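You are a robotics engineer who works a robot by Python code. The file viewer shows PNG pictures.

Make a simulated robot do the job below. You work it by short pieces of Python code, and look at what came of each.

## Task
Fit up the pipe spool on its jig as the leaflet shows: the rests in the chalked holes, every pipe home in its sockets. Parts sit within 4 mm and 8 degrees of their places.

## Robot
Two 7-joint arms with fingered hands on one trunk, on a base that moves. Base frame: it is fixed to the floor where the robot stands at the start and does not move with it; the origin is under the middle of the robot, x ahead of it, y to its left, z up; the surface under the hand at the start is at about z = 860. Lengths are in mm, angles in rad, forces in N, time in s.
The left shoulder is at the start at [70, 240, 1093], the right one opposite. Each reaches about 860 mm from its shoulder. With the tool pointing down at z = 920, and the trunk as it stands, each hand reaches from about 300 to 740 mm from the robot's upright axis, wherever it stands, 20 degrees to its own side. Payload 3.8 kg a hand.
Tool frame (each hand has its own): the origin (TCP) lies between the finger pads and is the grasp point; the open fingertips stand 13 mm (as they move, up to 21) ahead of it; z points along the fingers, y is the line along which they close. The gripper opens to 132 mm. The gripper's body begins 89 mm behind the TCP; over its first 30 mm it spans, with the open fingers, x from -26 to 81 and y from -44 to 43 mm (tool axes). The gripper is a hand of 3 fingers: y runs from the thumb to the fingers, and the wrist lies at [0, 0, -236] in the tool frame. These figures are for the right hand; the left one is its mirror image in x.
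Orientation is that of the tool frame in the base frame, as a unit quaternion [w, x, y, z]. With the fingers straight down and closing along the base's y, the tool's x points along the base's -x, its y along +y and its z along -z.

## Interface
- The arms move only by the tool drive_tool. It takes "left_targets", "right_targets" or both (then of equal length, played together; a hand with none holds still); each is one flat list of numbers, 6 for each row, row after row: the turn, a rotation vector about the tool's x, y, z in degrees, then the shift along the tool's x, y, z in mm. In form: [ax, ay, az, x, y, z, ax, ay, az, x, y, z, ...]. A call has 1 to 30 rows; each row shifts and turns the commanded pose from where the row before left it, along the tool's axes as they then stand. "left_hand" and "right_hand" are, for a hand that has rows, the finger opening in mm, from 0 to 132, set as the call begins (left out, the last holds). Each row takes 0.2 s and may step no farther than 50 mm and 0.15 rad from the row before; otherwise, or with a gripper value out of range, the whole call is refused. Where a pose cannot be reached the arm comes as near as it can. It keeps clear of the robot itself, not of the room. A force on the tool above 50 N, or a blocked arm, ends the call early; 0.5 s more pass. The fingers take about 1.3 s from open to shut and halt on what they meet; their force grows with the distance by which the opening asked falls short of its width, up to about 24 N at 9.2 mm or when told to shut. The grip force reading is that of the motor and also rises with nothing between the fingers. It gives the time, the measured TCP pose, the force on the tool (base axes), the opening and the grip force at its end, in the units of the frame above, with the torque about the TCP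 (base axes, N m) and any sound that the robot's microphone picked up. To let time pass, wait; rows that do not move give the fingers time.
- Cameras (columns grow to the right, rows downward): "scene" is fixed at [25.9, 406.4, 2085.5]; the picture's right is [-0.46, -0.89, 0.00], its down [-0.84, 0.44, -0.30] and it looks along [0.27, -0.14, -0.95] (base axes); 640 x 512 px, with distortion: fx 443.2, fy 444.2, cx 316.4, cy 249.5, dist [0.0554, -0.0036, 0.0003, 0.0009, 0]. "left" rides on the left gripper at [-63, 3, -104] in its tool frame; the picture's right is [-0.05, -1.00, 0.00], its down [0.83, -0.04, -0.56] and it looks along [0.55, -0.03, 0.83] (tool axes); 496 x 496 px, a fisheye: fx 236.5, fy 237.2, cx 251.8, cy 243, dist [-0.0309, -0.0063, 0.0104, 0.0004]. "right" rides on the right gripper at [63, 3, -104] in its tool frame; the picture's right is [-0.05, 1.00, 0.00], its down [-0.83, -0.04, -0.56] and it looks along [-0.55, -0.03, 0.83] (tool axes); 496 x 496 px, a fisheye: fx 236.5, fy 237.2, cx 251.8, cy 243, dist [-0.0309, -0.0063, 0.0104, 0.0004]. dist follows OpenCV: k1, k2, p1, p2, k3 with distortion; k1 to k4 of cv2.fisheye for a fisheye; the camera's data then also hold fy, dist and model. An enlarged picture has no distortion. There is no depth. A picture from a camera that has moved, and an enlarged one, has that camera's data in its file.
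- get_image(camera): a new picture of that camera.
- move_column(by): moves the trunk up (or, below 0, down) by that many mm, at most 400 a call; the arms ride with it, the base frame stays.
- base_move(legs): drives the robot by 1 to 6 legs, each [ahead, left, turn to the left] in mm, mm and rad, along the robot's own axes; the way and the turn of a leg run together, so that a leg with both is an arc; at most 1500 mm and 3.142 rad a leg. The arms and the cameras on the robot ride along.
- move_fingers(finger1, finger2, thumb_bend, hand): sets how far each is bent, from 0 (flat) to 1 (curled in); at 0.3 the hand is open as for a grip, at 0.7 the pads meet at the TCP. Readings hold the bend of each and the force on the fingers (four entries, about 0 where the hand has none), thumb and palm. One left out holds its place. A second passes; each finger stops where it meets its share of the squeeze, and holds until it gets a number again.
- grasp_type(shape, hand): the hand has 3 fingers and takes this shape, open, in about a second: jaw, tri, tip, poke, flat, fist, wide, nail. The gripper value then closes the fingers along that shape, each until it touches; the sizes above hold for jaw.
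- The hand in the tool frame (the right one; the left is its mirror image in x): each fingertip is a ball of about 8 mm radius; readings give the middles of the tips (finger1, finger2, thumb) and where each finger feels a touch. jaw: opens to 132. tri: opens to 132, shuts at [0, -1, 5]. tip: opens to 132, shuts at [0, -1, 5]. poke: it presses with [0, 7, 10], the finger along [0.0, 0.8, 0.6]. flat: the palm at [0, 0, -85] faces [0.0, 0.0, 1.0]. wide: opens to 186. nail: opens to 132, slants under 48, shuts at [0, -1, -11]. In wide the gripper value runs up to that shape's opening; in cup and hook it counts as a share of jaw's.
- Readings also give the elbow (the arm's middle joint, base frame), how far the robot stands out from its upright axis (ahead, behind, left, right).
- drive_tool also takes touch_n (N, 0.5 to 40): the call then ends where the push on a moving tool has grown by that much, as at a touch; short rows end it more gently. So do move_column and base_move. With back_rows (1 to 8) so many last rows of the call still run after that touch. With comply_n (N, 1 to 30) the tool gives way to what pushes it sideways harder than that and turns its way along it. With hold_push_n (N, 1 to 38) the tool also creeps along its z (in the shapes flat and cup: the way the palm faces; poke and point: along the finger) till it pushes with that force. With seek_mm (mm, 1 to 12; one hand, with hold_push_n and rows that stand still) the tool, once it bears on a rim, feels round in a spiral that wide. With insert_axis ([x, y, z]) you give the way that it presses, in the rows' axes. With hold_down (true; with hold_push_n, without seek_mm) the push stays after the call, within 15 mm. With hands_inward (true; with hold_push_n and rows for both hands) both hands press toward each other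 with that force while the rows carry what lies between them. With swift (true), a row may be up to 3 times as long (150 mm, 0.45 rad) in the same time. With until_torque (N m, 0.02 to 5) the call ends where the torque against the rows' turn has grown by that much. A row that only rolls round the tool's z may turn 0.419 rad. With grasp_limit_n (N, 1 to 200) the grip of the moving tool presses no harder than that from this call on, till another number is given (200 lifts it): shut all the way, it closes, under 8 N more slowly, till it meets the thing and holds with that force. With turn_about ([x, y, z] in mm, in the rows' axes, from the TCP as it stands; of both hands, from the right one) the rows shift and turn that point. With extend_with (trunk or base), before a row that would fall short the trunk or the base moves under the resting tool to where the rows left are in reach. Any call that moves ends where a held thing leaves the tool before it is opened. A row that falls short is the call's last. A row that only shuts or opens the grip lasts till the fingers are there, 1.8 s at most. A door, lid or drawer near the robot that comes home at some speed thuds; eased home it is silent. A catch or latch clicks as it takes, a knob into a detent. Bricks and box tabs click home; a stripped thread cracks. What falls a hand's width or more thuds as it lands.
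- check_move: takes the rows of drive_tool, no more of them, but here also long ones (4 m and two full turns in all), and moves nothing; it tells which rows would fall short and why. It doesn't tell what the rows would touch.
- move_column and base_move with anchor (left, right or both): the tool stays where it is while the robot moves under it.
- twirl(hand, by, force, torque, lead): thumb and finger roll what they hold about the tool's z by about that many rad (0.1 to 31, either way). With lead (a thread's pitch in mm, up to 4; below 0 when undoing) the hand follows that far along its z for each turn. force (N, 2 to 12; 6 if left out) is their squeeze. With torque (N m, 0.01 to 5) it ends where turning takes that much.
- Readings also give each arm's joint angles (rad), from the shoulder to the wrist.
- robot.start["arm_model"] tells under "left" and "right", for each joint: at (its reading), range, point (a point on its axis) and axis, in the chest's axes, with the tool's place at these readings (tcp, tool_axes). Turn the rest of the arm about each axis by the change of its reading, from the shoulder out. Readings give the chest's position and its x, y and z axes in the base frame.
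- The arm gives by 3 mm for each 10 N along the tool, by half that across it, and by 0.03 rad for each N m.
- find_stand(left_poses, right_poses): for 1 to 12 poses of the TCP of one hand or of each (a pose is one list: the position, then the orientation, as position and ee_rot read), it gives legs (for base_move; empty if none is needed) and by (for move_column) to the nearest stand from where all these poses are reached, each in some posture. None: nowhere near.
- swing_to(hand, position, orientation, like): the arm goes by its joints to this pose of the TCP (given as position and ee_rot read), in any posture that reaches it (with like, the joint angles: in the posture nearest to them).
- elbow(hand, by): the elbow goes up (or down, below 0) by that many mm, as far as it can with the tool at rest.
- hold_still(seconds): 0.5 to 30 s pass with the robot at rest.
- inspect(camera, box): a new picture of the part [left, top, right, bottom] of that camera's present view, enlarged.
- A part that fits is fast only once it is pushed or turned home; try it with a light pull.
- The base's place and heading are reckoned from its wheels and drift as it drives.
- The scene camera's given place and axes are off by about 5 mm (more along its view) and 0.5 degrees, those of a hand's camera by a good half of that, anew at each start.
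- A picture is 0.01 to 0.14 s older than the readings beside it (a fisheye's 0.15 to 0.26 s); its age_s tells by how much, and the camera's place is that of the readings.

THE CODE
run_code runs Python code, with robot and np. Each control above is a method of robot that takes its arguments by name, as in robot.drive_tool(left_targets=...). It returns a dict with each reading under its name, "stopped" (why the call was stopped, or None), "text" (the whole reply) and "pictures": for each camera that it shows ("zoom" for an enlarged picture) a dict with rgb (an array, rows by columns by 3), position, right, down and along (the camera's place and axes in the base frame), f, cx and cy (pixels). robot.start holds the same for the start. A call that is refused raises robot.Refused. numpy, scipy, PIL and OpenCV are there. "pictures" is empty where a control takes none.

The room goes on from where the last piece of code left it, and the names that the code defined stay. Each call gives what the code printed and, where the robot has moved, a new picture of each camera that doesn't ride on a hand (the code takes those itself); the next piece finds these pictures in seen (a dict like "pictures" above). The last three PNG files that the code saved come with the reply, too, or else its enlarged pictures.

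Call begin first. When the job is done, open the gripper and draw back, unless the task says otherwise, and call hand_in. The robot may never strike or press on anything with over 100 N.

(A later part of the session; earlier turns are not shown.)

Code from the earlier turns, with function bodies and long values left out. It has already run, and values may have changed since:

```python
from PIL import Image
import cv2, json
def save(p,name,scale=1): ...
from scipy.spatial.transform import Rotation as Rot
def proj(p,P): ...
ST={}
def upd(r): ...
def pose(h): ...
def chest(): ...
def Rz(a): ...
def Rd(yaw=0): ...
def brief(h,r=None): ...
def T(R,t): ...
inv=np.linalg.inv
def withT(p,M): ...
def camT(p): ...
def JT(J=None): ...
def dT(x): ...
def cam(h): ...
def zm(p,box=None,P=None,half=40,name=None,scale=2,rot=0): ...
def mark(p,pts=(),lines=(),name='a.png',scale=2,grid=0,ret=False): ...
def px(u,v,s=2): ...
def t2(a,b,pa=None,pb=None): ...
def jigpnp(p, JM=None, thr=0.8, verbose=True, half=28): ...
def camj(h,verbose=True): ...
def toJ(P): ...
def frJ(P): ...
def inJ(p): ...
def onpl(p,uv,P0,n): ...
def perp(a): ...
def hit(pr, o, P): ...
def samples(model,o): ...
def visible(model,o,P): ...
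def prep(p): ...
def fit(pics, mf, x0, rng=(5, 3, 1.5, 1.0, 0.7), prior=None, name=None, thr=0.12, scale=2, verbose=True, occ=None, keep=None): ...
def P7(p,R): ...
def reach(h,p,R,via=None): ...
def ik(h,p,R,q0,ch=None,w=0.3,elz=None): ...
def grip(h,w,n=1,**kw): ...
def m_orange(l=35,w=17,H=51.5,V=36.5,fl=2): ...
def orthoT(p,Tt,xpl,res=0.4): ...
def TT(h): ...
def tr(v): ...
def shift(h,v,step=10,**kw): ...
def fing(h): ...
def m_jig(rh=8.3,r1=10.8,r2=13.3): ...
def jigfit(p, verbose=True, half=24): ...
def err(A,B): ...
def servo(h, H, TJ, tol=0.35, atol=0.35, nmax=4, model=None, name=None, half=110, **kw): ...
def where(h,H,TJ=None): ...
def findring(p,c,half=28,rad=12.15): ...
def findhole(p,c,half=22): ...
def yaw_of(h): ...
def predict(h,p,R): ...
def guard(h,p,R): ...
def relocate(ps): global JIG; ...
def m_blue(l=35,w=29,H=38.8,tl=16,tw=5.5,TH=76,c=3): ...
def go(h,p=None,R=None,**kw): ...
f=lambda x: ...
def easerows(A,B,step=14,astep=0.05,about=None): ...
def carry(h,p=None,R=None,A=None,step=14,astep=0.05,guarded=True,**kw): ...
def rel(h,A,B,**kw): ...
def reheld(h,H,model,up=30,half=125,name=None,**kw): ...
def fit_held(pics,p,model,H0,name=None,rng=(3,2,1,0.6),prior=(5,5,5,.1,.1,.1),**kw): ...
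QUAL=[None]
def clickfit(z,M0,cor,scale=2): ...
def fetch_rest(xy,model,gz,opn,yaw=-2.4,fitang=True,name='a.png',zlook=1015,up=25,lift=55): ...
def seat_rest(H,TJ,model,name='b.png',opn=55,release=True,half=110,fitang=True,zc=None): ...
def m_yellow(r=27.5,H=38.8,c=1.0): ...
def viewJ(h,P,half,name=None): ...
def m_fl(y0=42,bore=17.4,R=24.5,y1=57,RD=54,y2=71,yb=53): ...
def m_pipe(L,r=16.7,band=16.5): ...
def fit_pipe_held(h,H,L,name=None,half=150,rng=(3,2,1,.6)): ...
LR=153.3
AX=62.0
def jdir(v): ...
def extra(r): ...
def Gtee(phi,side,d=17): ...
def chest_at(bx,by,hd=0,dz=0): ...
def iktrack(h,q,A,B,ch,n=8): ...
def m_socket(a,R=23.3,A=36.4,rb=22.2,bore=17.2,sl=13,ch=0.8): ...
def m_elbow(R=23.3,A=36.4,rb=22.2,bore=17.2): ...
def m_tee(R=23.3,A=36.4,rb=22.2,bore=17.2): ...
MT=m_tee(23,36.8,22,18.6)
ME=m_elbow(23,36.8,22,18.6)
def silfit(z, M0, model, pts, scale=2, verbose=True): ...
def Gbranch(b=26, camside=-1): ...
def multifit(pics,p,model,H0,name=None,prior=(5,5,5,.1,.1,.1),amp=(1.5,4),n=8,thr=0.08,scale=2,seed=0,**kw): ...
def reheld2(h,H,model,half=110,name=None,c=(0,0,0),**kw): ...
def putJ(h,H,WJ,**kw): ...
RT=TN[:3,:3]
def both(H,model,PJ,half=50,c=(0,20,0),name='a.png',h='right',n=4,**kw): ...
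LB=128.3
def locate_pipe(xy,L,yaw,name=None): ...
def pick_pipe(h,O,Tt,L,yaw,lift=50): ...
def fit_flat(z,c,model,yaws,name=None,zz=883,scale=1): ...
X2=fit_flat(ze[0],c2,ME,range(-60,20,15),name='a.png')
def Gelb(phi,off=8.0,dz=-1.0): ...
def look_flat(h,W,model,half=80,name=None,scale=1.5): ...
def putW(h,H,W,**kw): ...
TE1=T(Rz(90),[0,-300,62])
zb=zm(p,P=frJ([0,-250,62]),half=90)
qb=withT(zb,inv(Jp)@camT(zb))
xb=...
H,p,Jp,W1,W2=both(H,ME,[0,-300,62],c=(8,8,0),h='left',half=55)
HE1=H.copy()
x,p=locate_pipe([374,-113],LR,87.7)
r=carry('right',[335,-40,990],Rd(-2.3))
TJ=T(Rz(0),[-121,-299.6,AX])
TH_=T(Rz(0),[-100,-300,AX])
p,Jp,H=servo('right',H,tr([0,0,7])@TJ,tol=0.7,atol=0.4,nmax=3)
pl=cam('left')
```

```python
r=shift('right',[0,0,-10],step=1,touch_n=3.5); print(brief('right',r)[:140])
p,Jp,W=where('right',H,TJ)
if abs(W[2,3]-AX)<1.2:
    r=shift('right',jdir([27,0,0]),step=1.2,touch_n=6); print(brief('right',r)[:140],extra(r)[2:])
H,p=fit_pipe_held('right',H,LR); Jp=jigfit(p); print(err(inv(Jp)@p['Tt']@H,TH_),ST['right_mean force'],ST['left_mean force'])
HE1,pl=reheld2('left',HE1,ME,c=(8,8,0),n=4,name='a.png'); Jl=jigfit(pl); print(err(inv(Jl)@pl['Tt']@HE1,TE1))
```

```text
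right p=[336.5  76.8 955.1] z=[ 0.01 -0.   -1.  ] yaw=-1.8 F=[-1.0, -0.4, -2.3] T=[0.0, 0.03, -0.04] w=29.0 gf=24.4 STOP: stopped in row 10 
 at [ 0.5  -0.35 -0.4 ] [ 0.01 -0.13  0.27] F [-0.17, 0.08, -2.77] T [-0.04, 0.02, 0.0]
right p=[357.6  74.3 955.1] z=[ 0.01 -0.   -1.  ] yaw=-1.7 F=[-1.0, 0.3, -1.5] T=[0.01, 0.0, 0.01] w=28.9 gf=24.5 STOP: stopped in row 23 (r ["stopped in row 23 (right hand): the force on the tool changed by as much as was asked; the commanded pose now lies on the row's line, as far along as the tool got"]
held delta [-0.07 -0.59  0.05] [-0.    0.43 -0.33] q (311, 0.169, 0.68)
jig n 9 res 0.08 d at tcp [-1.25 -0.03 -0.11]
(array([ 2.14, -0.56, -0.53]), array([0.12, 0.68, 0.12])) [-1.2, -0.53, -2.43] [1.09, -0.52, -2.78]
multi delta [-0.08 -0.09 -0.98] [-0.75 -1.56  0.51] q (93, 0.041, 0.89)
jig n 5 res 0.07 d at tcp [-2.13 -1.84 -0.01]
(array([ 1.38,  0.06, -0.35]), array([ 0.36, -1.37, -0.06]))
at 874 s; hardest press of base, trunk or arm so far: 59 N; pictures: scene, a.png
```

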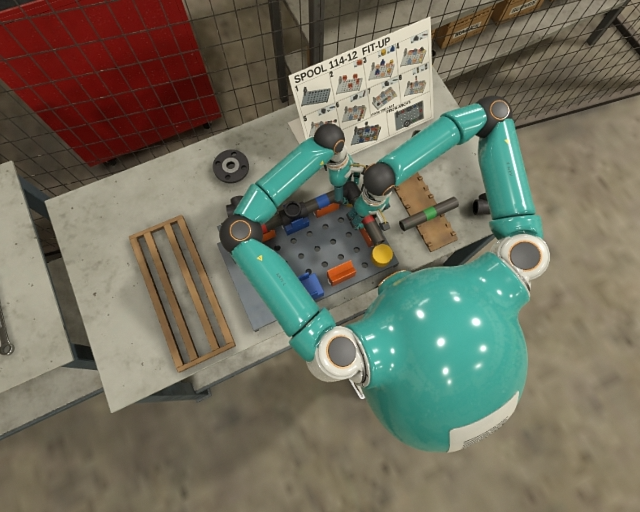

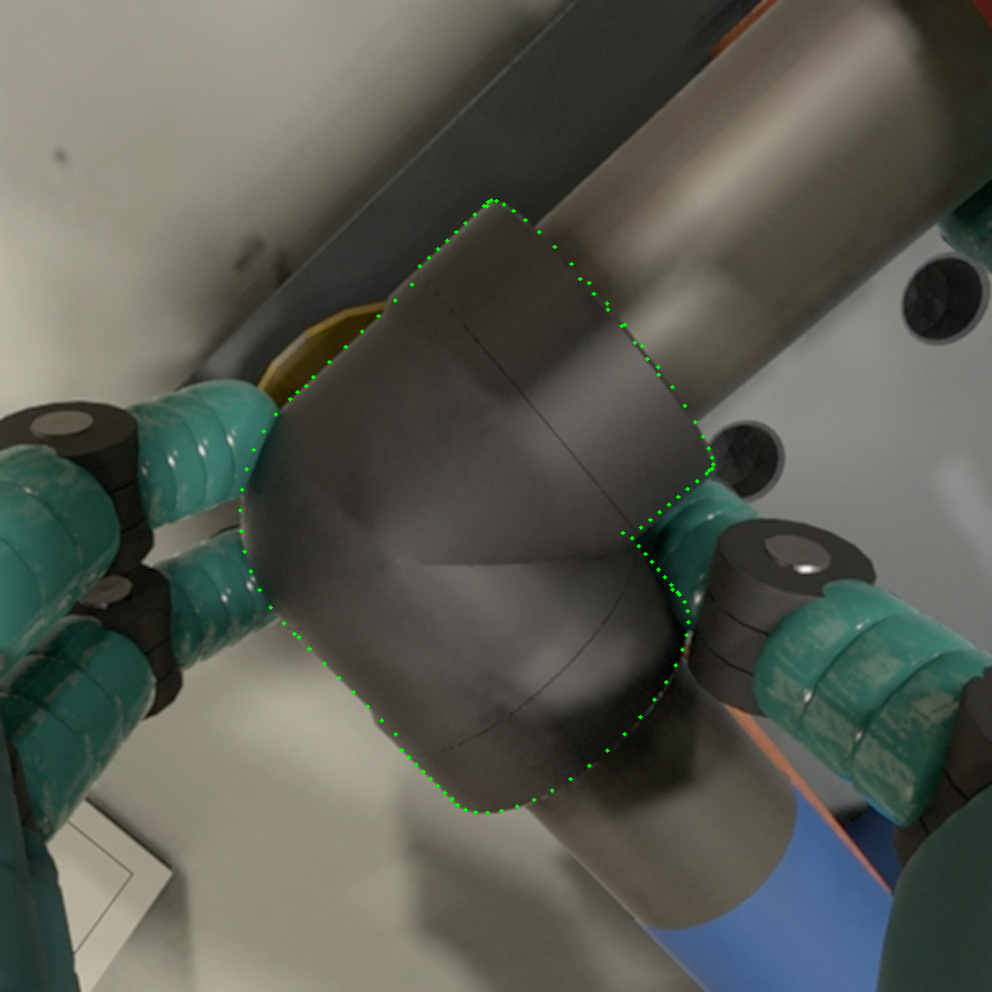

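```python
grip('right',50); shift('right',[0,0,45],step=8); r=go('right',[330,-60,1030],step=25)
r=shift('left',jdir([-1.2,1.0,0]),step=0.5,touch_n=6); 
HE1,pl=reheld2('left',HE1,ME,c=(8,8,0),n=4); Jl=jigfit(pl); print(err(inv(Jl)@pl['Tt']@HE1,TE1),ST['left_mean force'])
WE=T(Rz(-27.6),[247,-276,882]); q0=np.array(ST['right_joint angles']); A0=TT('right'); mid=T(Rd(50),[330,-240,1000])
for phi in (15,25,35):
    GE=Gelb(phi); q,e,m,el,elm=iktrack('right',q0,A0,mid,chest()); q,e,m,el,elm=iktrack('right',q,mid,WE@GE,chest()); print(phi,q,round(e,1),round(m,2),el)
    q,e,m,el,elm=iktrack('right',q,WE@GE,JT()@T(Rz(0),[-219,-300,62])@GE,chest()); print('   ',q,round(e,1),round(m,2),el,elm)
Image.new('RGB',(8,8)).save('z.png')
```

```text
multi delta [-0.28  0.04  0.64] [ 1.24  1.1  -0.29] q (95, 0.058, 0.91)
jig n 9 res 0.05 d at tcp [-1.11 -1.6   0.55]
(array([0.77, 0.19, 0.42]), array([-0.84, -0.07, -0.34])) [2.25, -4.13, -3.75]
15 [ 2.49  2.39 -2.17  2.38  1.81 -1.49 -2.98] 0.0 0.02 [  -4.31 -443.84 1125.65]
    [ 2.92  0.85 -2.12  2.4   2.49 -0.63 -2.54] 25.8 0.02 [ 261.29 -185.91 1380.38] 1127.807315961598
25 [ 2.9   2.55 -2.41  2.24  1.82 -1.76 -2.98] 9.2 0.02 [   4.92 -435.22 1046.93]
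    [ 2.88  0.91 -2.23  2.38  2.73 -0.58 -2.88] 11.8 0.02 [ 267.01 -208.82 1369.35] 1050.7185758155351
35 [ 2.95  2.55 -2.47  2.14  1.93 -1.78 -2.98] 23.9 0.02 [  12.45 -435.02 1041.44]
    [ 2.62  1.08 -2.07  2.37  2.64 -0.65 -2.88] 8.7 0.02 [ 297.69 -266.16 1309.29] 1044.3625298243778
at 880 s; hardest press of base, trunk or arm so far: 59 N; pictures: scene, z.png
```

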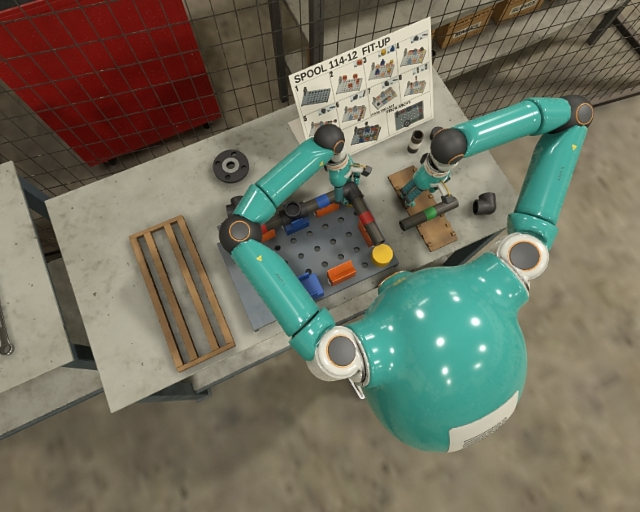

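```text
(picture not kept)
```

```python
shift('left',jdir([0.3,-1.0,0]),step=1); grip('left',72); A=TT('left'); rel('left',A,tr([0,0,50])@A,step=8); r=go('left',[440,120,1060],Rd(-90)); r=go('left',[480,260,1060],Rd(20))
WE=T(Rz(X2[3]),[573.5,370,882.5]); GE=Gelb(15); G=WE@GE
pre=tr([15,-15,0])@G@tr([0,0,-150]); r=go('left',pre[:3,3],pre[:3,:3]); print(ST['left_joint angles'])
pre=tr([5,-5,0])@G@tr([0,0,-70]); r=go('left',pre[:3,3],pre[:3,:3],step=10,touch_n=4); print(brief('left',r))
WE,p=look_flat('left',WE,ME,name='a.png'); save(p,'b.png',1.5)
Gc=WE@GE
print('camera at grasp',(Gc@[-63,3,-104,1])[:3],'outer',toJ((Gc@[-85,20,-89,1])[:3]),'knuckles',toJ((Gc@[-22,70,-48,1])[:3]),toJ((Gc@[-22,62,-17,1])[:3]))
```

```text
[2.381, 0.724, -2.04, 0.806, -0.998, 1.738, 0.955]
left p=[595.3 350.4 951.5] z=[-0.13  0.22 -0.97] yaw=120.6 F=[-0.4, 0.3, -1.1] T=[-0.01, 0.01, 0.03] w=71.6 gf=0.0
fit [573.17, 368.82, 881.47, -14.26] n [109] med 0.118 in 0.91
camera at grasp [ 560.71  399.54 1001.58] outer [ 64.32  43.53 100.31] knuckles [ 49.83 -25.85  44.4 ] [ 52.16 -14.76  14.46]
at 897 s; hardest press of base, trunk or arm so far: 59 N; pictures: scene, a.png, b.png
```

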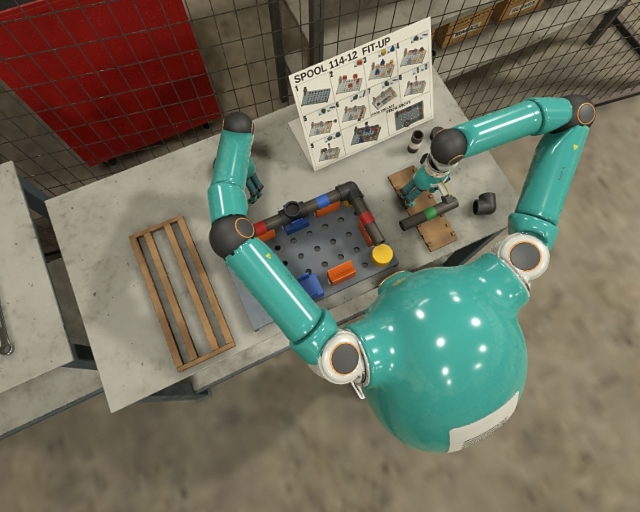

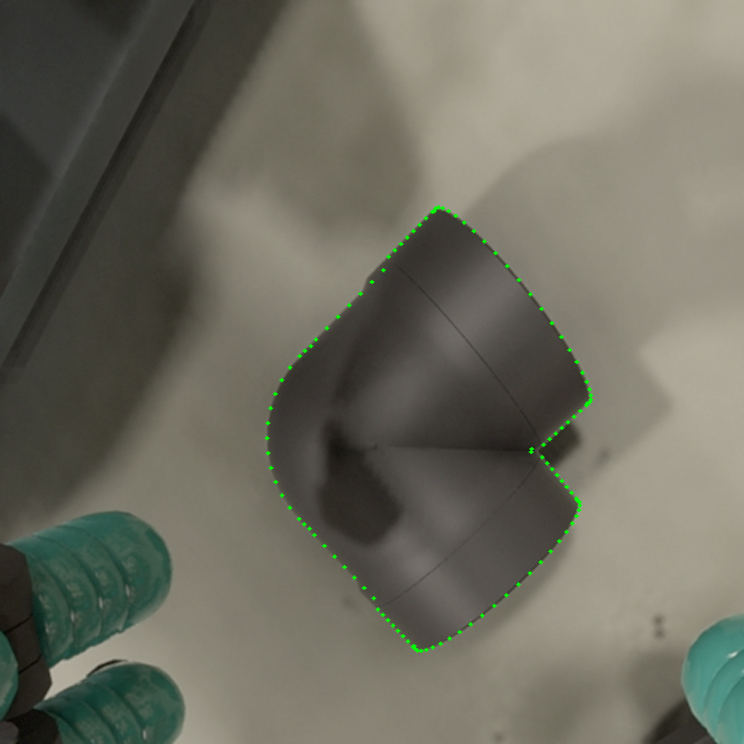

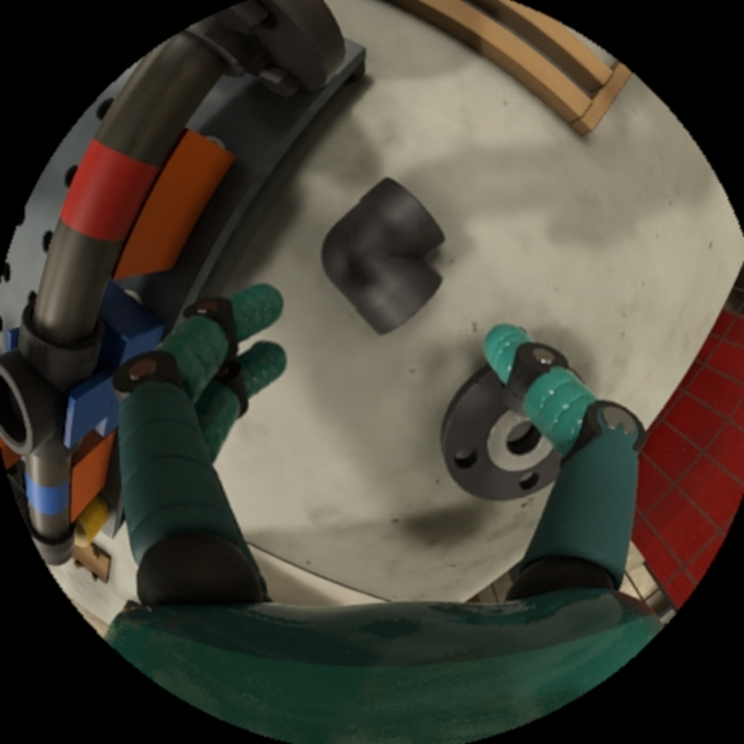

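```python
r=rel('left',p['Tt'],Gc,step=6,touch_n=4); print(brief('left',r))
if r['stopped']: raise RuntimeError('touch')
grip('left',0); print(fing('left'))
r=carry('left',pose('left')[0]+[5,-8,30],step=4)
H,p=reheld2('left',inv(GE),ME,c=(8,8,0),n=6); print(err(inv(H),GE))
r=carry('left',[570,330,1020],step=8); r=carry('left',[380,300,1020]); putJ('left',H,T(Rz(0),[-130,-130,120])); print(ST['left_joint angles'],ST['left_elbow'])
GR=Gelb(0); Gr=JT()@TE1@GR
r=go('right',[380,-80,1050],Rd(-60),hand=72); r=go('right',Gr[:3,3]+[0,0,70],Gr[:3,:3]); print(ST['right_joint angles'],ST['right_elbow'])
pr=cam('right'); Jr=jigfit(pr); z=zm(pr,P=frJ([0,-300,62]),half=80); HR=multifit([z],pr,ME,inv(pr['Tt'])@Jr@TE1,name='a.png',scale=1.5,n=4,prior=(3,3,1,.01,.01,.03)); print(err(inv(Jr)@pr['Tt']@HR,TE1))
```

```text
left p=[577.7 372.3 887.1] z=[-0.13  0.22 -0.97] yaw=120.6 F=[0.5, 0.8, 0.3] T=[-0.01, -0.01, 0.02] w=71.6 gf=0.2
w=48.4 gf=24.1 ff=[10.8, 12.1, 0.0, 0.1, 23.3, 0.0] tips=[[-12.1, 31.7, 5.1], [12.2, 33.5, 4.7], [-0.5, -33.8, 3.8]]
multi delta [ 0.37 -1.33 -1.29] [-0.13  1.06  0.18] q (98, 0.053, 0.97)
(array([-0.44,  1.3 ,  1.42]), array([ 0.13, -1.06, -0.18]))
[2.656, 1.119, -1.878, 2.124, -0.888, 1.484, 2.053] [281.7, 479.5, 1327.4]
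[2.367, 0.853, -1.482, 1.698, 2.021, -1.541, 2.157] [357.4, -204.3, 1261.9]
jig n 7 res 0.09 d at tcp [-0.67 -0.09  1.8 ]
multi delta [-0.2  -1.24  1.19] [-0.51  0.79  0.19] q (154, 0.1, 0.89)
(array([ 1.24, -0.2 ,  1.19]), array([-0.79, -0.51,  0.19]))
at 919 s; hardest press of base, trunk or arm so far: 59 N; pictures: scene, a.png
```

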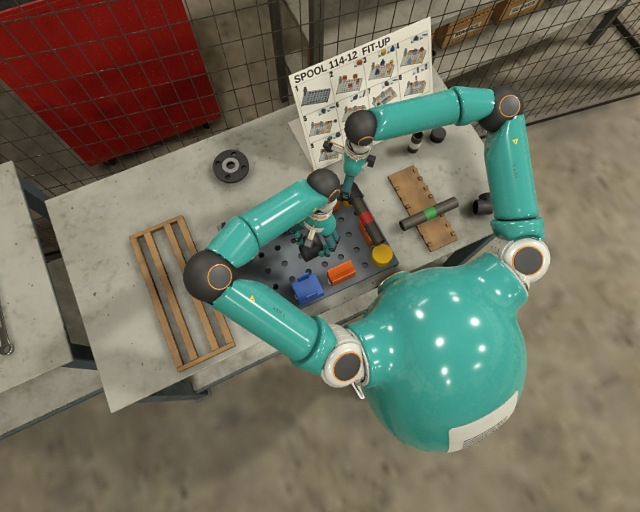

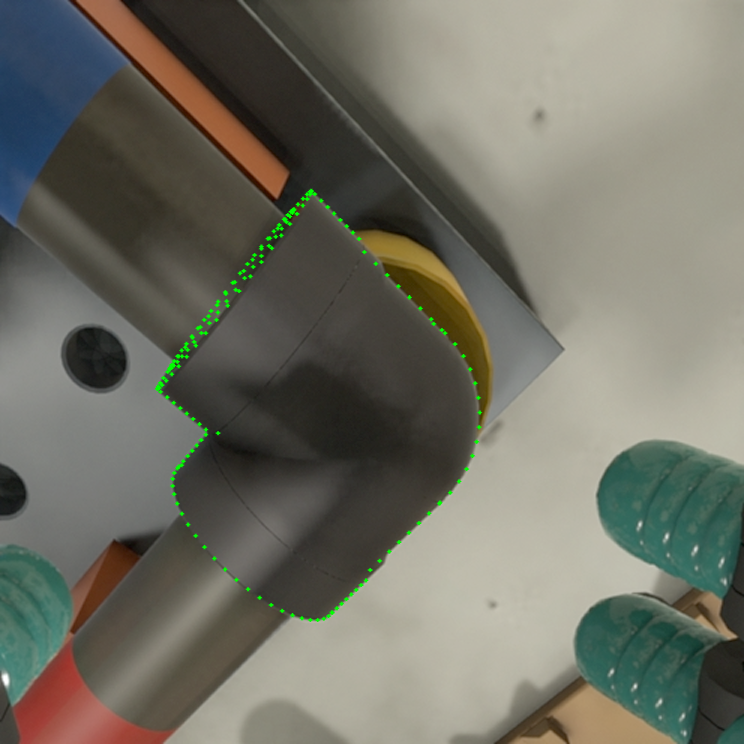

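```python
GR=Gelb(0,off=8.4,dz=0); We=inv(Jr)@pr['Tt']@HR; We=T(Rz(90),[0.8,-300,62])
r=rel('right',pr['Tt'],Jr@tr([0,0,12])@We@GR,step=8,touch_n=4)
pr,Jr,_=servo('right',inv(GR),We,tol=0.5,atol=0.6,nmax=3)
grip('right',0,grasp_limit_n=15); print(fing('right'),brief('right'))
HR,pr=reheld2('right',inv(GR),ME,c=(8,8,0),n=4); Jr=jigfit(pr); print(err(inv(Jr)@pr['Tt']@HR,TE1),ST['right_mean force'])
TE2=T(Rz(0),[-200,-300,62]); TJ=T(Rz(0),[-218,-300.3,62])
putJ('left',H,tr([-4,0,45])@TJ,step=10); print(ST['left_joint angles'],ST['left_elbow'])
H,p=reheld2('left',H,ME,c=(8,8,0),n=4); Jp=jigfit(p); save(p,'a.png',2)
qb=withT(p,inv(Jp)@camT(p)); xb=fit([qb],lambda x:(T(Rz(x[3]),x[:3]),m_pipe(LR)),[-99,-300,62,0],rng=(3,2,1,.6),prior=[3,3,1,1],keep=lambda P:abs(P[:,0])<55)
print(err(inv(Jp)@p['Tt']@H,TJ))
```

```text
jig n 3 res 0.06 d at tcp [-0.33  0.17  0.33]
 err [-0.72  1.52  9.46] [-0.2   0.08  0.38]
 err [-0.46 -0.71  0.5 ] [-0.21  0.03 -0.11]
 err [0.26 0.4  0.26] [-0.21  0.1  -0.1 ]
w=49.1 gf=14.9 ff=[7.8, 6.9, 0.0, 0.1, 13.7, 0.0] tips=[[11.6, 31.9, 5.8], [-11.9, 30.6, 4.7], [0.3, -34.8, 4.7]] right p=[451.   77.3 958.3] z=[-0.  0. -1.] yaw=-137.5 F=[1.0, -1.4, 0.2] T=[0.0, -0.04, -0.06] w=49.1 gf=14.9
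multi delta [0.94 0.27 0.46] [-0.43  0.97  1.3 ] q (121, 0.057, 0.91)
jig n 3 res 0.07 d at tcp [-0.96  0.46  0.64]
(array([0.86, 0.72, 0.14]), array([-0.81, -0.5 ,  1.14])) [0.75, -0.96, -0.11]
[2.705, 0.616, -1.646, 2.046, -0.728, 1.306, 2.457] [310.3, 321.0, 1339.4]
multi delta [ 1.24  0.89 -9.23] [ 5.45 -7.23  1.01] q (139, 0.125, 0.78)
jig n 4 res 0.03 d at tcp [-0.81  1.38 -0.37]
fit [-97.37, -299.47, 59.28, 2.49] n [99] med 0.248 in 0.58
(array([-2.07,  1.69, 33.07]), array([ 5.37, -7.46,  1.09]))
at 933 s; hardest press of base, trunk or arm so far: 59 N; pictures: scene, a.png
```

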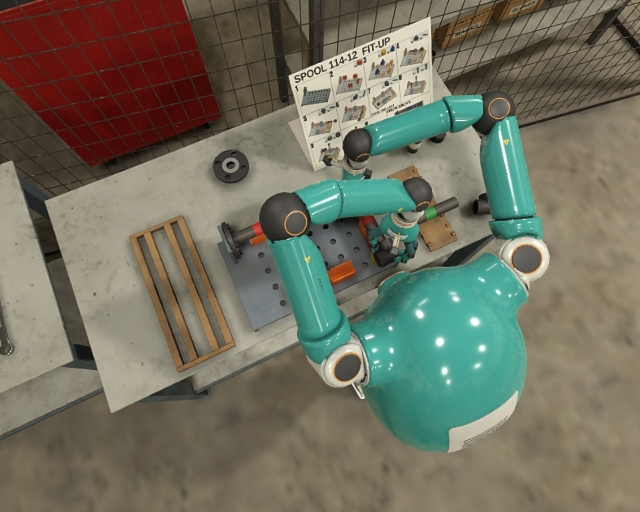

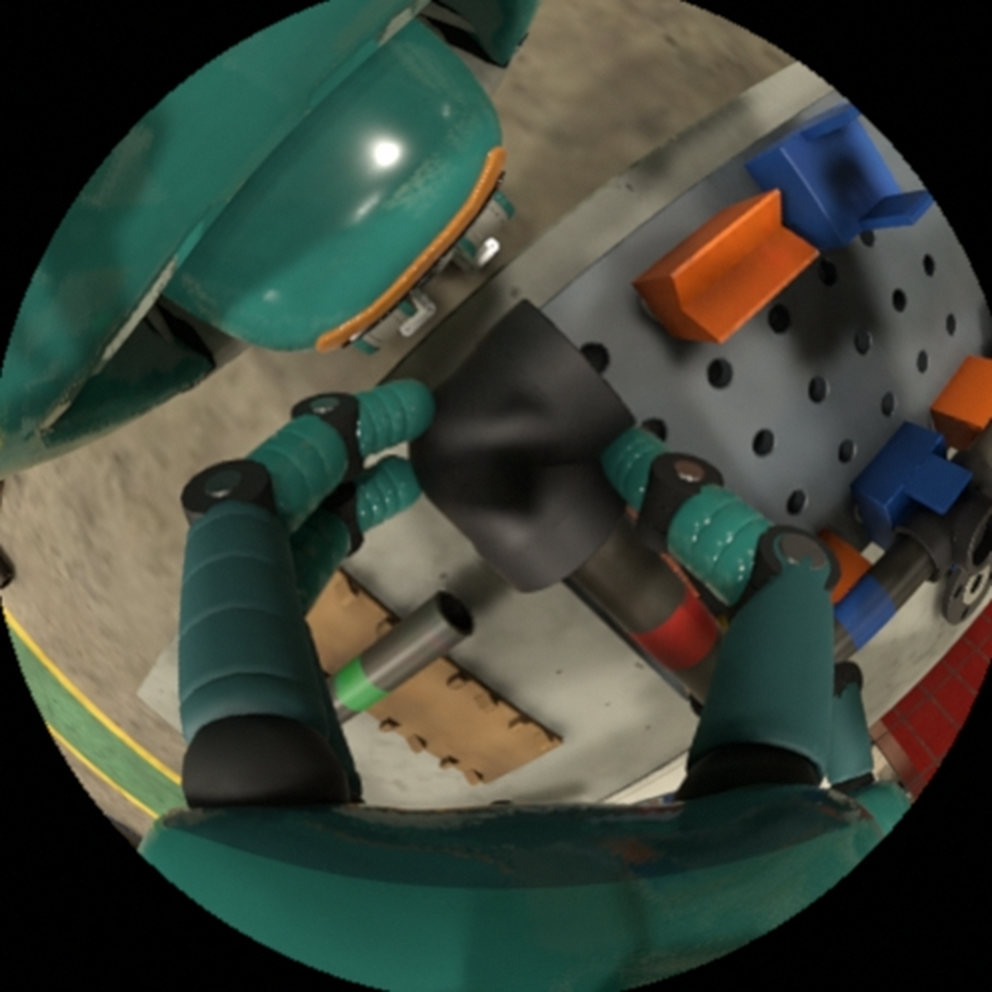

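```python
print(fing('left'),ST.get('left_touch'))
z=zm(p,P=(p['Tt']@H@[8,8,0,1])[:3],half=110); H=multifit([z],p,ME,H,n=6,name='a.png',scale=1.5); print('tips in elbow frame',(inv(H)@np.c_[np.array(ST['left_fingertips']),np.ones(3)].T).T[:,:3])
G=Jp@T(Rz(0),[-217.5,-300,66])@inv(H)
r=carry('left',G[:3,3],G[:3,:3],A=p['Tt'],step=2,astep=0.015,touch_n=4); print(brief('left',r),fing('left'))
if not r['stopped']: r=shift('left',[0,0,-9],step=1,touch_n=4); print(brief('left',r))
H,p=reheld2('left',H,ME,c=(8,8,0),n=6,name='b.png',scale=1.5); Jp=jigfit(p); print(err(inv(Jp)@p['Tt']@H,TJ),ST['left_mean force'],fing('left'))
```

```text
w=46.7 gf=23.4 ff=[8.2, 14.0, 0.0, 0.0, 29.8, 0.1] tips=[[-12.1, 29.4, 3.7], [11.4, 33.4, 4.4], [-0.4, -31.7, 4.4]] [[-11.1, 23.9, 6.2], [9.8, 27.8, 5.5], [-0.1, -27.2, 3.8]]
multi delta [0.02 0.04 0.02] [-0.1  -0.1  -0.02] q (139, 0.133, 0.79)
tips in elbow frame [[-23.17  -4.75  16.56]
 [-11.17 -24.35  10.18]
 [ 27.68  28.86   4.11]]
left p=[244.7  85.  972.3] z=[-0.27  0.11 -0.95] yaw=131.8 F=[-0.3, 0.2, -4.7] T=[0.0, -0.02, 0.0] w=46.0 gf=24.2 w=46.0 gf=24.2 ff=[8.1, 14.1, 0.1, 0.0, 29.7, 0.0] tips=[[-12.5, 28.6, 4.8], [11.4, 33.4, 4.4], [-0.4, -31.7, 4.4]]
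left p=[243.3  85.7 968.2] z=[-0.28  0.11 -0.95] yaw=131.6 F=[-0.3, 0.2, -2.3] T=[0.05, 0.06, -0.03] w=46.3 gf=23.8 STOP: stopped in row 7 (left hand): the force on the tool changed by as much as was asked; the commanded pose now lies on the row's line, as far along as the tool got
multi delta [-0.45 -0.01  0.34] [ 0.32  0.13 -0.07] q (140, 0.128, 0.84)
jig n 3 res 0.04 d at tcp [ 0.41  0.15 -0.25]
(array([ 0.3 , -0.73,  0.55]), array([ 0.27, -0.08,  0.19])) [0.09, -0.05, -2.77] w=46.3 gf=24.0 ff=[9.2, 13.9, 0.0, 0.0, 29.9, 0.0] tips=[[-12.5, 28.6, 4.8], [11.4, 33.4, 4.4], [-0.4, -31.7, 4.4]]
at 939 s; hardest press of base, trunk or arm so far: 59 N; pictures: scene, a.png, b.png
```

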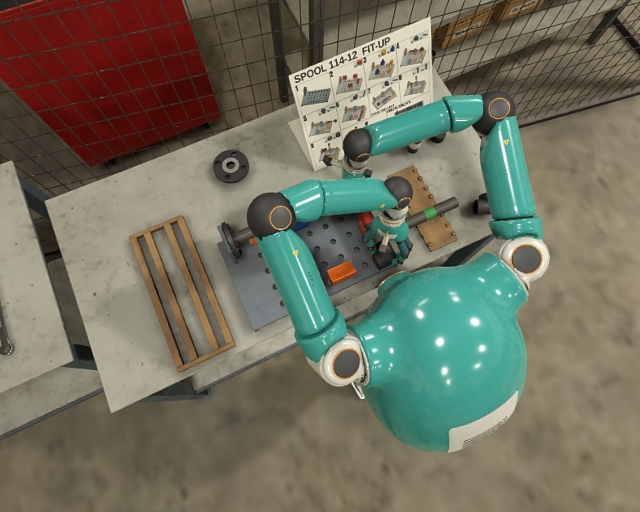

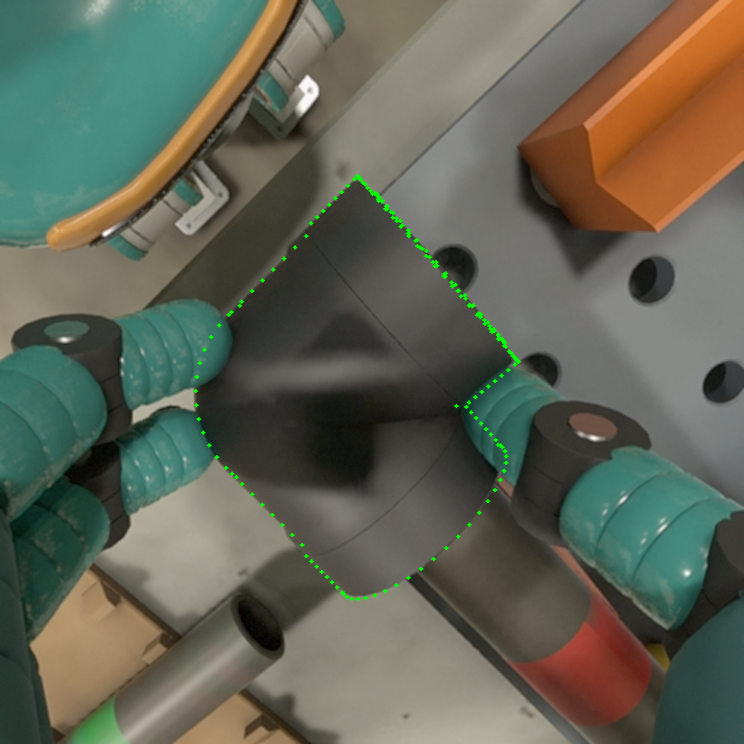

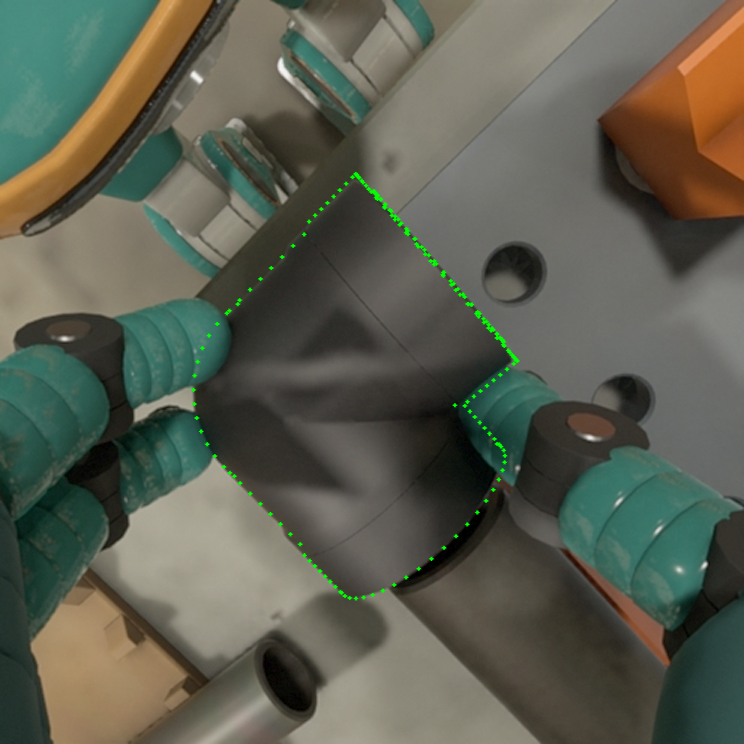

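```python
r=shift('left',jdir([25,0.5,0]),step=1.2,touch_n=6); print(brief('left',r)[:150],extra(r)[2:])
H,p=reheld2('left',H,ME,c=(8,8,0),n=4,name='a.png',scale=1.5); Jp=jigfit(p); print(err(inv(Jp)@p['Tt']@H,TE2),ST['left_mean force'],ST['right_mean force'])
HR,pr=reheld2('right',HR,ME,c=(8,8,0),n=4); Jr=jigfit(pr); print(err(inv(Jr)@pr['Tt']@HR,TE1))
```

```text
left p=[264.9  87.8 967.5] z=[-0.28  0.11 -0.95] yaw=131.6 F=[0.8, -0.7, -3.3] T=[0.05, 0.01, 0.01] w=46.3 gf=23.6 STOP: stopped in row 20 (left hand) ["stopped in row 20 (left hand): the force on the tool changed by as much as was asked; the commanded pose now lies on the row's line, as far along as the tool got"]
multi delta [-0.03 -0.21 -0.46] [ 0.12 -0.6  -0.24] q (140, 0.134, 0.79)
jig n 6 res 0.09 d at tcp [-1.52  0.4   0.17]
(array([1.55, 0.59, 0.48]), array([ 0.5 , -0.82, -0.1 ])) [0.1, 0.05, -2.77] [1.06, -0.38, 0.05]
multi delta [-1.31  0.54 -2.64] [-0.1   3.28  0.59] q (143, 0.098, 0.85)
jig n 4 res 0.06 d at tcp [-1.12  0.39 -0.38]
(array([ 0.73, -1.01, -3.52]), array([-4.11, -0.53,  1.85]))
at 945 s; hardest press of base, trunk or arm so far: 59 N; pictures: scene, a.png
```

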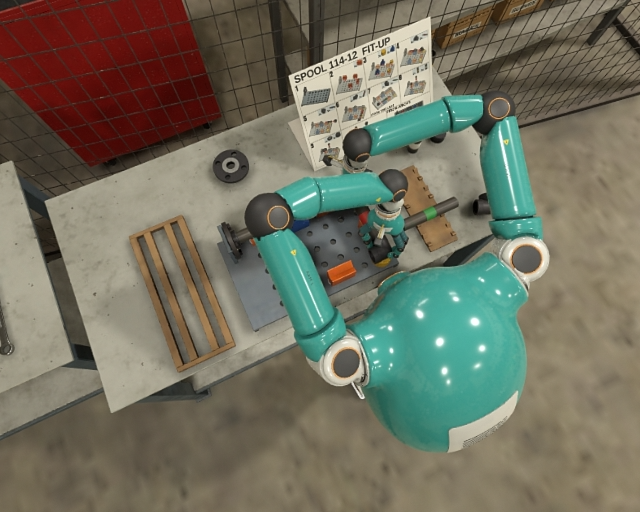

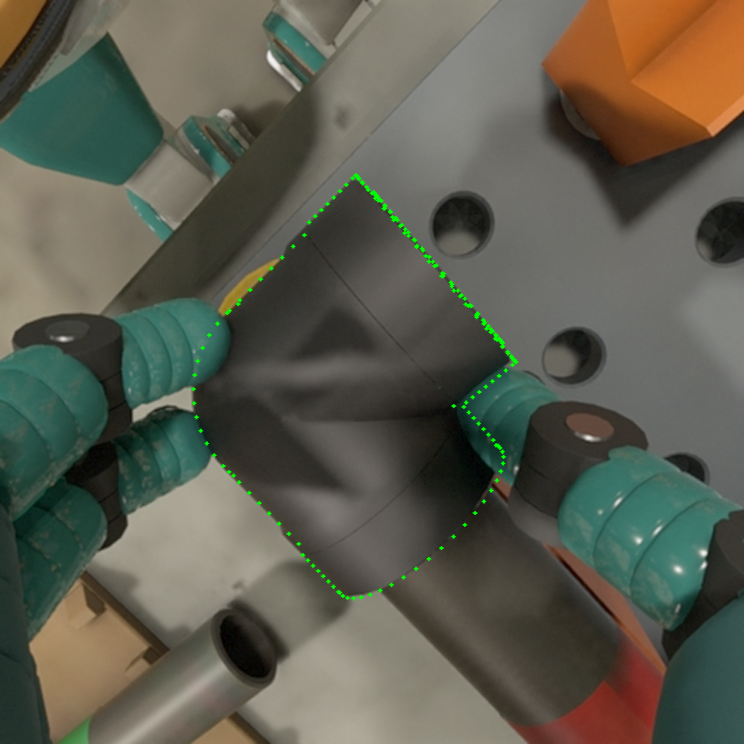

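```python
grip('left',70); shift('left',[0,0,45],step=8)
grip('right',72,grasp_limit_n=200); shift('right',[0,0,50],step=8)
r=go('left',[340,260,1060],Rd(90)); r=go('right',[400,-60,1060],Rd(-60)); r=go('right',[380,-80,1050],Rd(50))
PARTS={'red1':(T(Rz(90),[0,-25,62]),m_pipe(LR)),'tee':(T(RT,[0,-125,62]),MT),'blue':(T(Rz(90),[0,-212.5,62]),m_pipe(LB)),'elb1':(TE1,ME),'red2':(T(Rz(0),[-100,-300,62]),m_pipe(LR)),'elb2':(TE2,ME)}
def worldprims(M,model):
    out=[]
    for pr in model:
        f=lambda v:(M@np.r_[np.array(v,float),1])[:3]
        if pr[0]=='cyl': out.append(('cyl',f(pr[1]),f(pr[2]),pr[3]))
        elif pr[0]=='sph': out.append(('sph',f(pr[1]),pr[2]))
    return out
FIX=[('cyl',[0,39.5,62],[0,53,62],24.4),('cyl',[0,52.5,62],[0,64,62],54)]+[('obox',[x0+s*26.5-3,y0-16,0],[x0+s*26.5+3,y0+16,76]) for x0,y0 in((0,-125),(-200,-75)) for s in(-1,1)]
def jview(h,zooms=()):
    p=cam(h); Jp=jigfit(p); out=[withT(p,inv(Jp)@camT(p))]
    for P,half in zooms:
        z=zm(p,P=(Jp@np.r_[P,1])[:3],half=half); out.append(withT(z,inv(Jp)@camT(z)))
    return out
def survey(views,names=None,pri=(4,4,2,.05,.05,.05)):
    res={}
    for n in names or PARTS:
        M,model=PARTS[n]; occ=FIX+[q for k in PARTS if k!=n for q in worldprims(*PARTS[k])]
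        pr=list(pri)
        if model[0][0]=='cyl' and len(model)==5 and model[1][0]=='circ': pr[3]=1e-4
        x=fit(views,lambda x:(M@dT(x),model),np.zeros(6),rng=(3,2,1.2,.8),prior=pr,verbose=False,occ=occ,thr=0.1)
        W=M@dT(x); res[n]=W; print(n,*err(W,M),QUAL[0])
    return res
def overlay(views,res,name,scale=1.5):
    ims=[]
    for p in views:
        im=cv2.resize(p['rgb'].astype(np.uint8),None,fx=scale,fy=scale,interpolation=cv2.INTER_CUBIC); im=(255*(im/255.)**0.7).astype(np.uint8)
        allp=FIX+[q for k in res for q in worldprims(res[k],PARTS[k][1])]
        for n,W in res.items():
            Wi=inv(W); P,_=samples(PARTS[n][1],Wi[:3,:3]@p['position']+Wi[:3,3]); P=P@W[:3,:3].T+W[:3,3]; P=P[visible(allp,np.array(p['position']),P)&((P-p['position'])@p['along']>5)]
            if len(P)>1:
                for a in proj(p,P):
                    if abs(a).max()<5000: cv2.circle(im,(int(((a[0]+.5)*scale-.5)*16),int(((a[1]+.5)*scale-.5)*16)),14,(0,255,0),-1,cv2.LINE_AA,4)
        ims.append(im)
    Image.fromarray(np.hstack(ims)).save(name)
grip('left',132); grip('right',132)
V1=jview('left',[([-90,-290,62],120)]); r=go('left',[380,420,1070],Rd(45))
r=go('right',[370,90,1070],Rd(70)); V2=jview('right',[([-20,-200,62],110)])
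res=survey(V1+V2); overlay([V1[0],V2[0]],res,'a.png')
```

```text
jig n 15 res 0.09 d at tcp [-0.7   1.13 -0.45]
jig n 15 res 0.1 d at tcp [-0.73  0.03  0.57]
red1 [0.1  0.51 0.17] [-0.84  0.   -0.51] (329, 0.256, 0.54)
tee [ 0.64  1.11 -0.24] [0.47 0.94 0.44] (670, 0.385, 0.41)
blue [0.14 0.98 0.01] [-0.35  0.   -0.14] (431, 0.309, 0.47)
elb1 [ 0.31  0.27 -0.04] [-1.16  0.16 -0.3 ] (624, 0.46, 0.36)
red2 [ 0.87 -0.62  0.48] [-0.   -0.27  0.23] (392, 0.358, 0.46)
elb2 [ 0.44 -1.54  0.15] [-0.65 -1.09 -0.27] (535, 0.444, 0.36)
at 965 s; hardest press of base, trunk or arm so far: 59 N; pictures: scene, a.png
```

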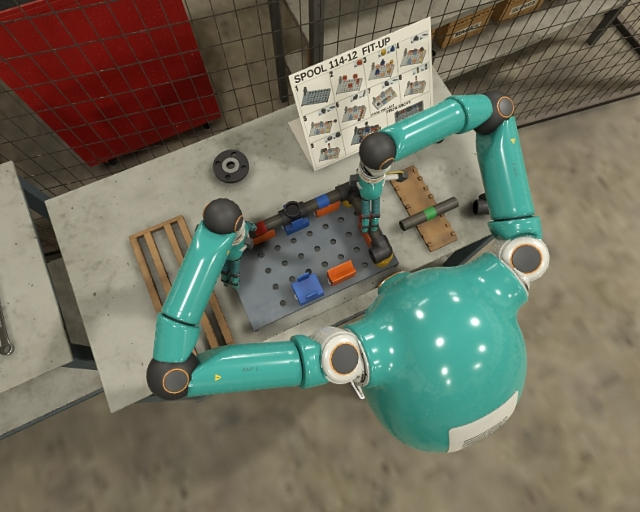

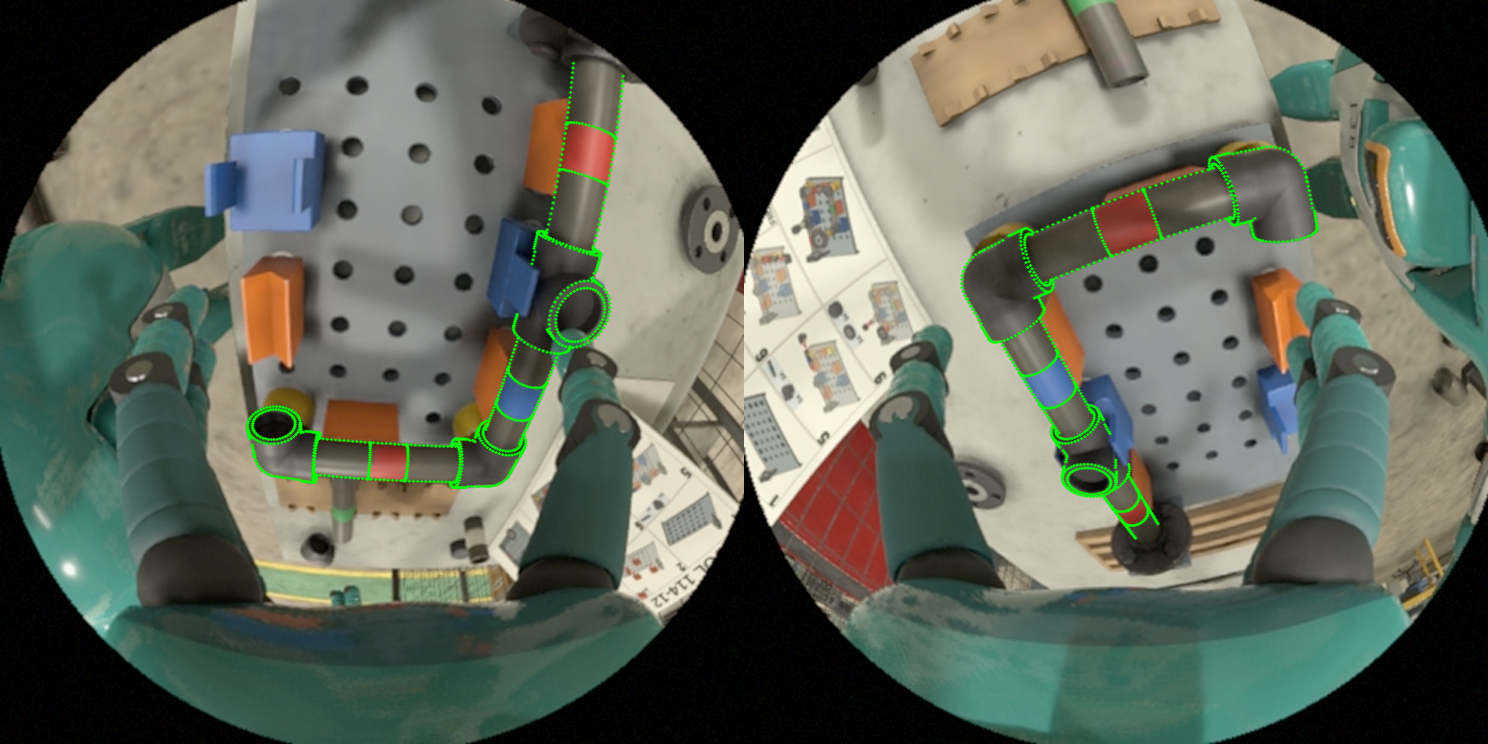

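```python
r=go('right',[360,-200,1060],Rd(0)); r=go('left',[400,400,1080],Rd(0))
r=upd(robot.base_move(legs=[[-52,125,0]])); print(r['stopped'],ST['robot x, y, heading'])
ps=[]
r=go('right',[330,150,1060],Rd(60)); ps.append(cam('right'))
r=go('right',[310,230,1060],Rd(20)); ps.append(cam('right'))
r=go('right',[360,150,1060],Rd(90)); ps.append(cam('right'))
relocate(ps)
def Gel3(phi): return tr([5.5,0,0])@Gtee(phi,'b',0)
WE=T(Rz(-27.6),[247,-275,882]); G=WE@Gel3(30); pre=G@tr([0,0,-75])
r=go('right',[330,-130,1040],Rd(-30),hand=76); r=go('right',pre[:3,3]+[0,0,40],pre[:3,:3]); r=go('right',pre[:3,3],pre[:3,:3],step=10); print(ST['right_joint angles'],ST['right_elbow'])
WE,p=look_flat('right',WE,ME,name='a.png'); print([(q,round(e,1),el) for q,e,el in predict('right',G[:3,3],G[:3,:3])])
```

```text
None [-59.2, 226.6, -0.0]
yaws [-2.17 -2.24 -2.2 ] sd [0.13 0.41 0.45] JIG [467.29 373.24 892.3   -2.2   50.  ]
[1.71, 1.885, -1.272, 2.208, 1.613, -1.902, 1.196] [84.3, -311.8, 1195.1]
fit [249.16, -276.1, 883.53, -27.06] n [182] med 0.084 in 0.96
[(array([ 1.57,  1.94, -1.4 ,  2.22,  1.47, -1.69,  1.16]), 0.0, array([  67.71, -316.58, 1193.57]))]
at 988 s; hardest press of base, trunk or arm so far: 59 N; pictures: scene, a.png
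```

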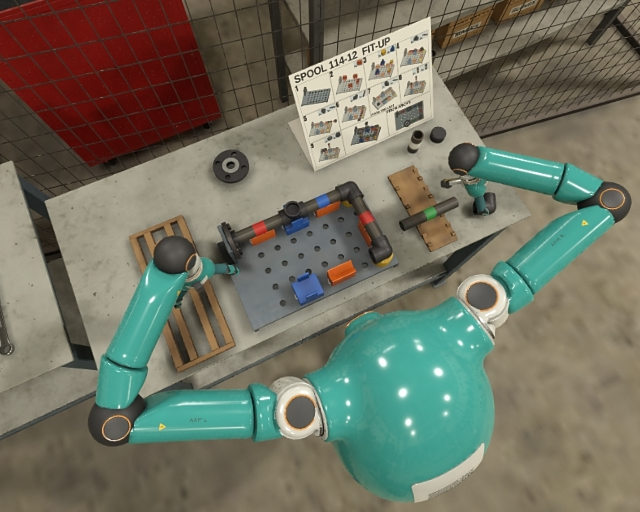

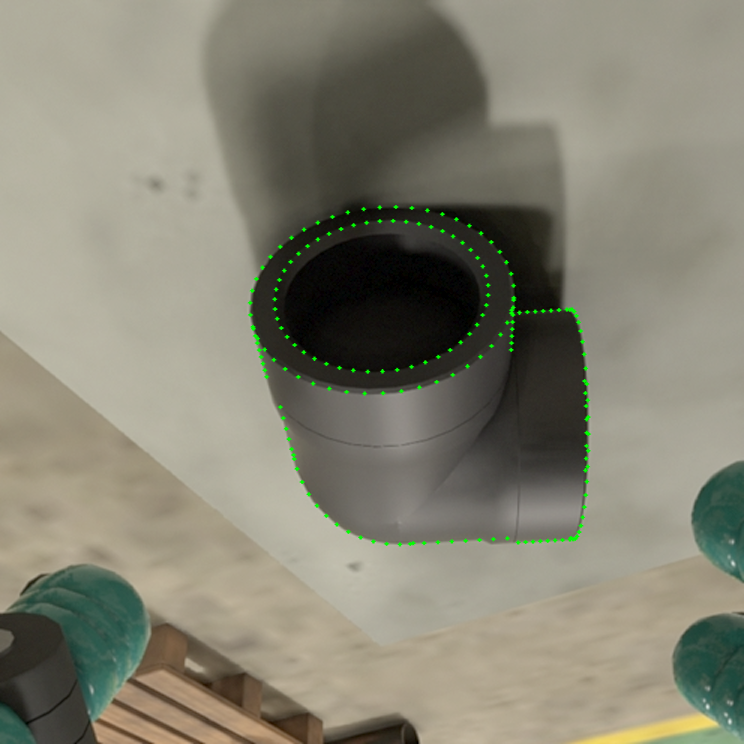

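```python
G3=tr([5.8,0,0])@Gtee(30,'b',-1.0); G=WE@G3
r=rel('right',p['Tt'],G@tr([0,0,-25]),step=8,touch_n=4); WE,p=look_flat('right',WE,ME,half=95); G=WE@G3
r=rel('right',p['Tt'],G,step=3,touch_n=4); print(brief('right',r))
if r['stopped']: raise RuntimeError('touch')
grip('right',0); print(fing('right'),ST.get('right_touch'))
r=carry('right',pose('right')[0]+[0,0,25],step=4); print(brief('right',r))
H,p=reheld2('right',inv(G3),ME,c=(8,8,0),n=6,name='a.png',scale=1.5); print(err(inv(H),G3)); print('tips in elbow frame',(inv(H)@np.c_[np.array(ST['right_fingertips']),np.ones(3)].T).T[:,:3])
```

```text
fit [249.18, -274.98, 883.64, -27.25] n [167] med 0.07 in 0.98
right p=[ 255.3 -276.4  887.6] z=[-0.24 -0.45 -0.86] yaw=-117.5 F=[-1.0, 0.5, 0.1] T=[-0.01, 0.01, 0.0] w=76.2 gf=0.1
w=51.1 gf=13.3 ff=[3.1, 0.5, 0.0, 0.1, 0.6, 0.0] tips=[[11.8, 28.3, 5.6], [-11.7, 33.1, 5.9], [-0.1, -37.3, 4.0]] [[16.5, 28.4, 11.7], [-17.3, 27.7, 4.6], [1.3, -29.8, 3.1]]
right p=[ 254.6 -275.6  911.3] z=[-0.24 -0.44 -0.86] yaw=-117.5 F=[0.0, -0.4, -4.5] T=[-0.03, 0.03, -0.02] w=46.5 gf=23.7
multi delta [ 0.11  0.64 -0.28] [-0.01 -0.39 -1.02] q (165, 0.075, 0.96)
(array([-0.11, -0.54,  0.24]), array([0.01, 0.39, 1.02]))
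tips in elbow frame [[ 28.97   9.8   -7.14]
 [ 37.23 -11.27   4.47]
 [-27.81  -0.04   0.76]]
at 998 s; hardest press of base, trunk or arm so far: 59 N; pictures: scene, a.png
```

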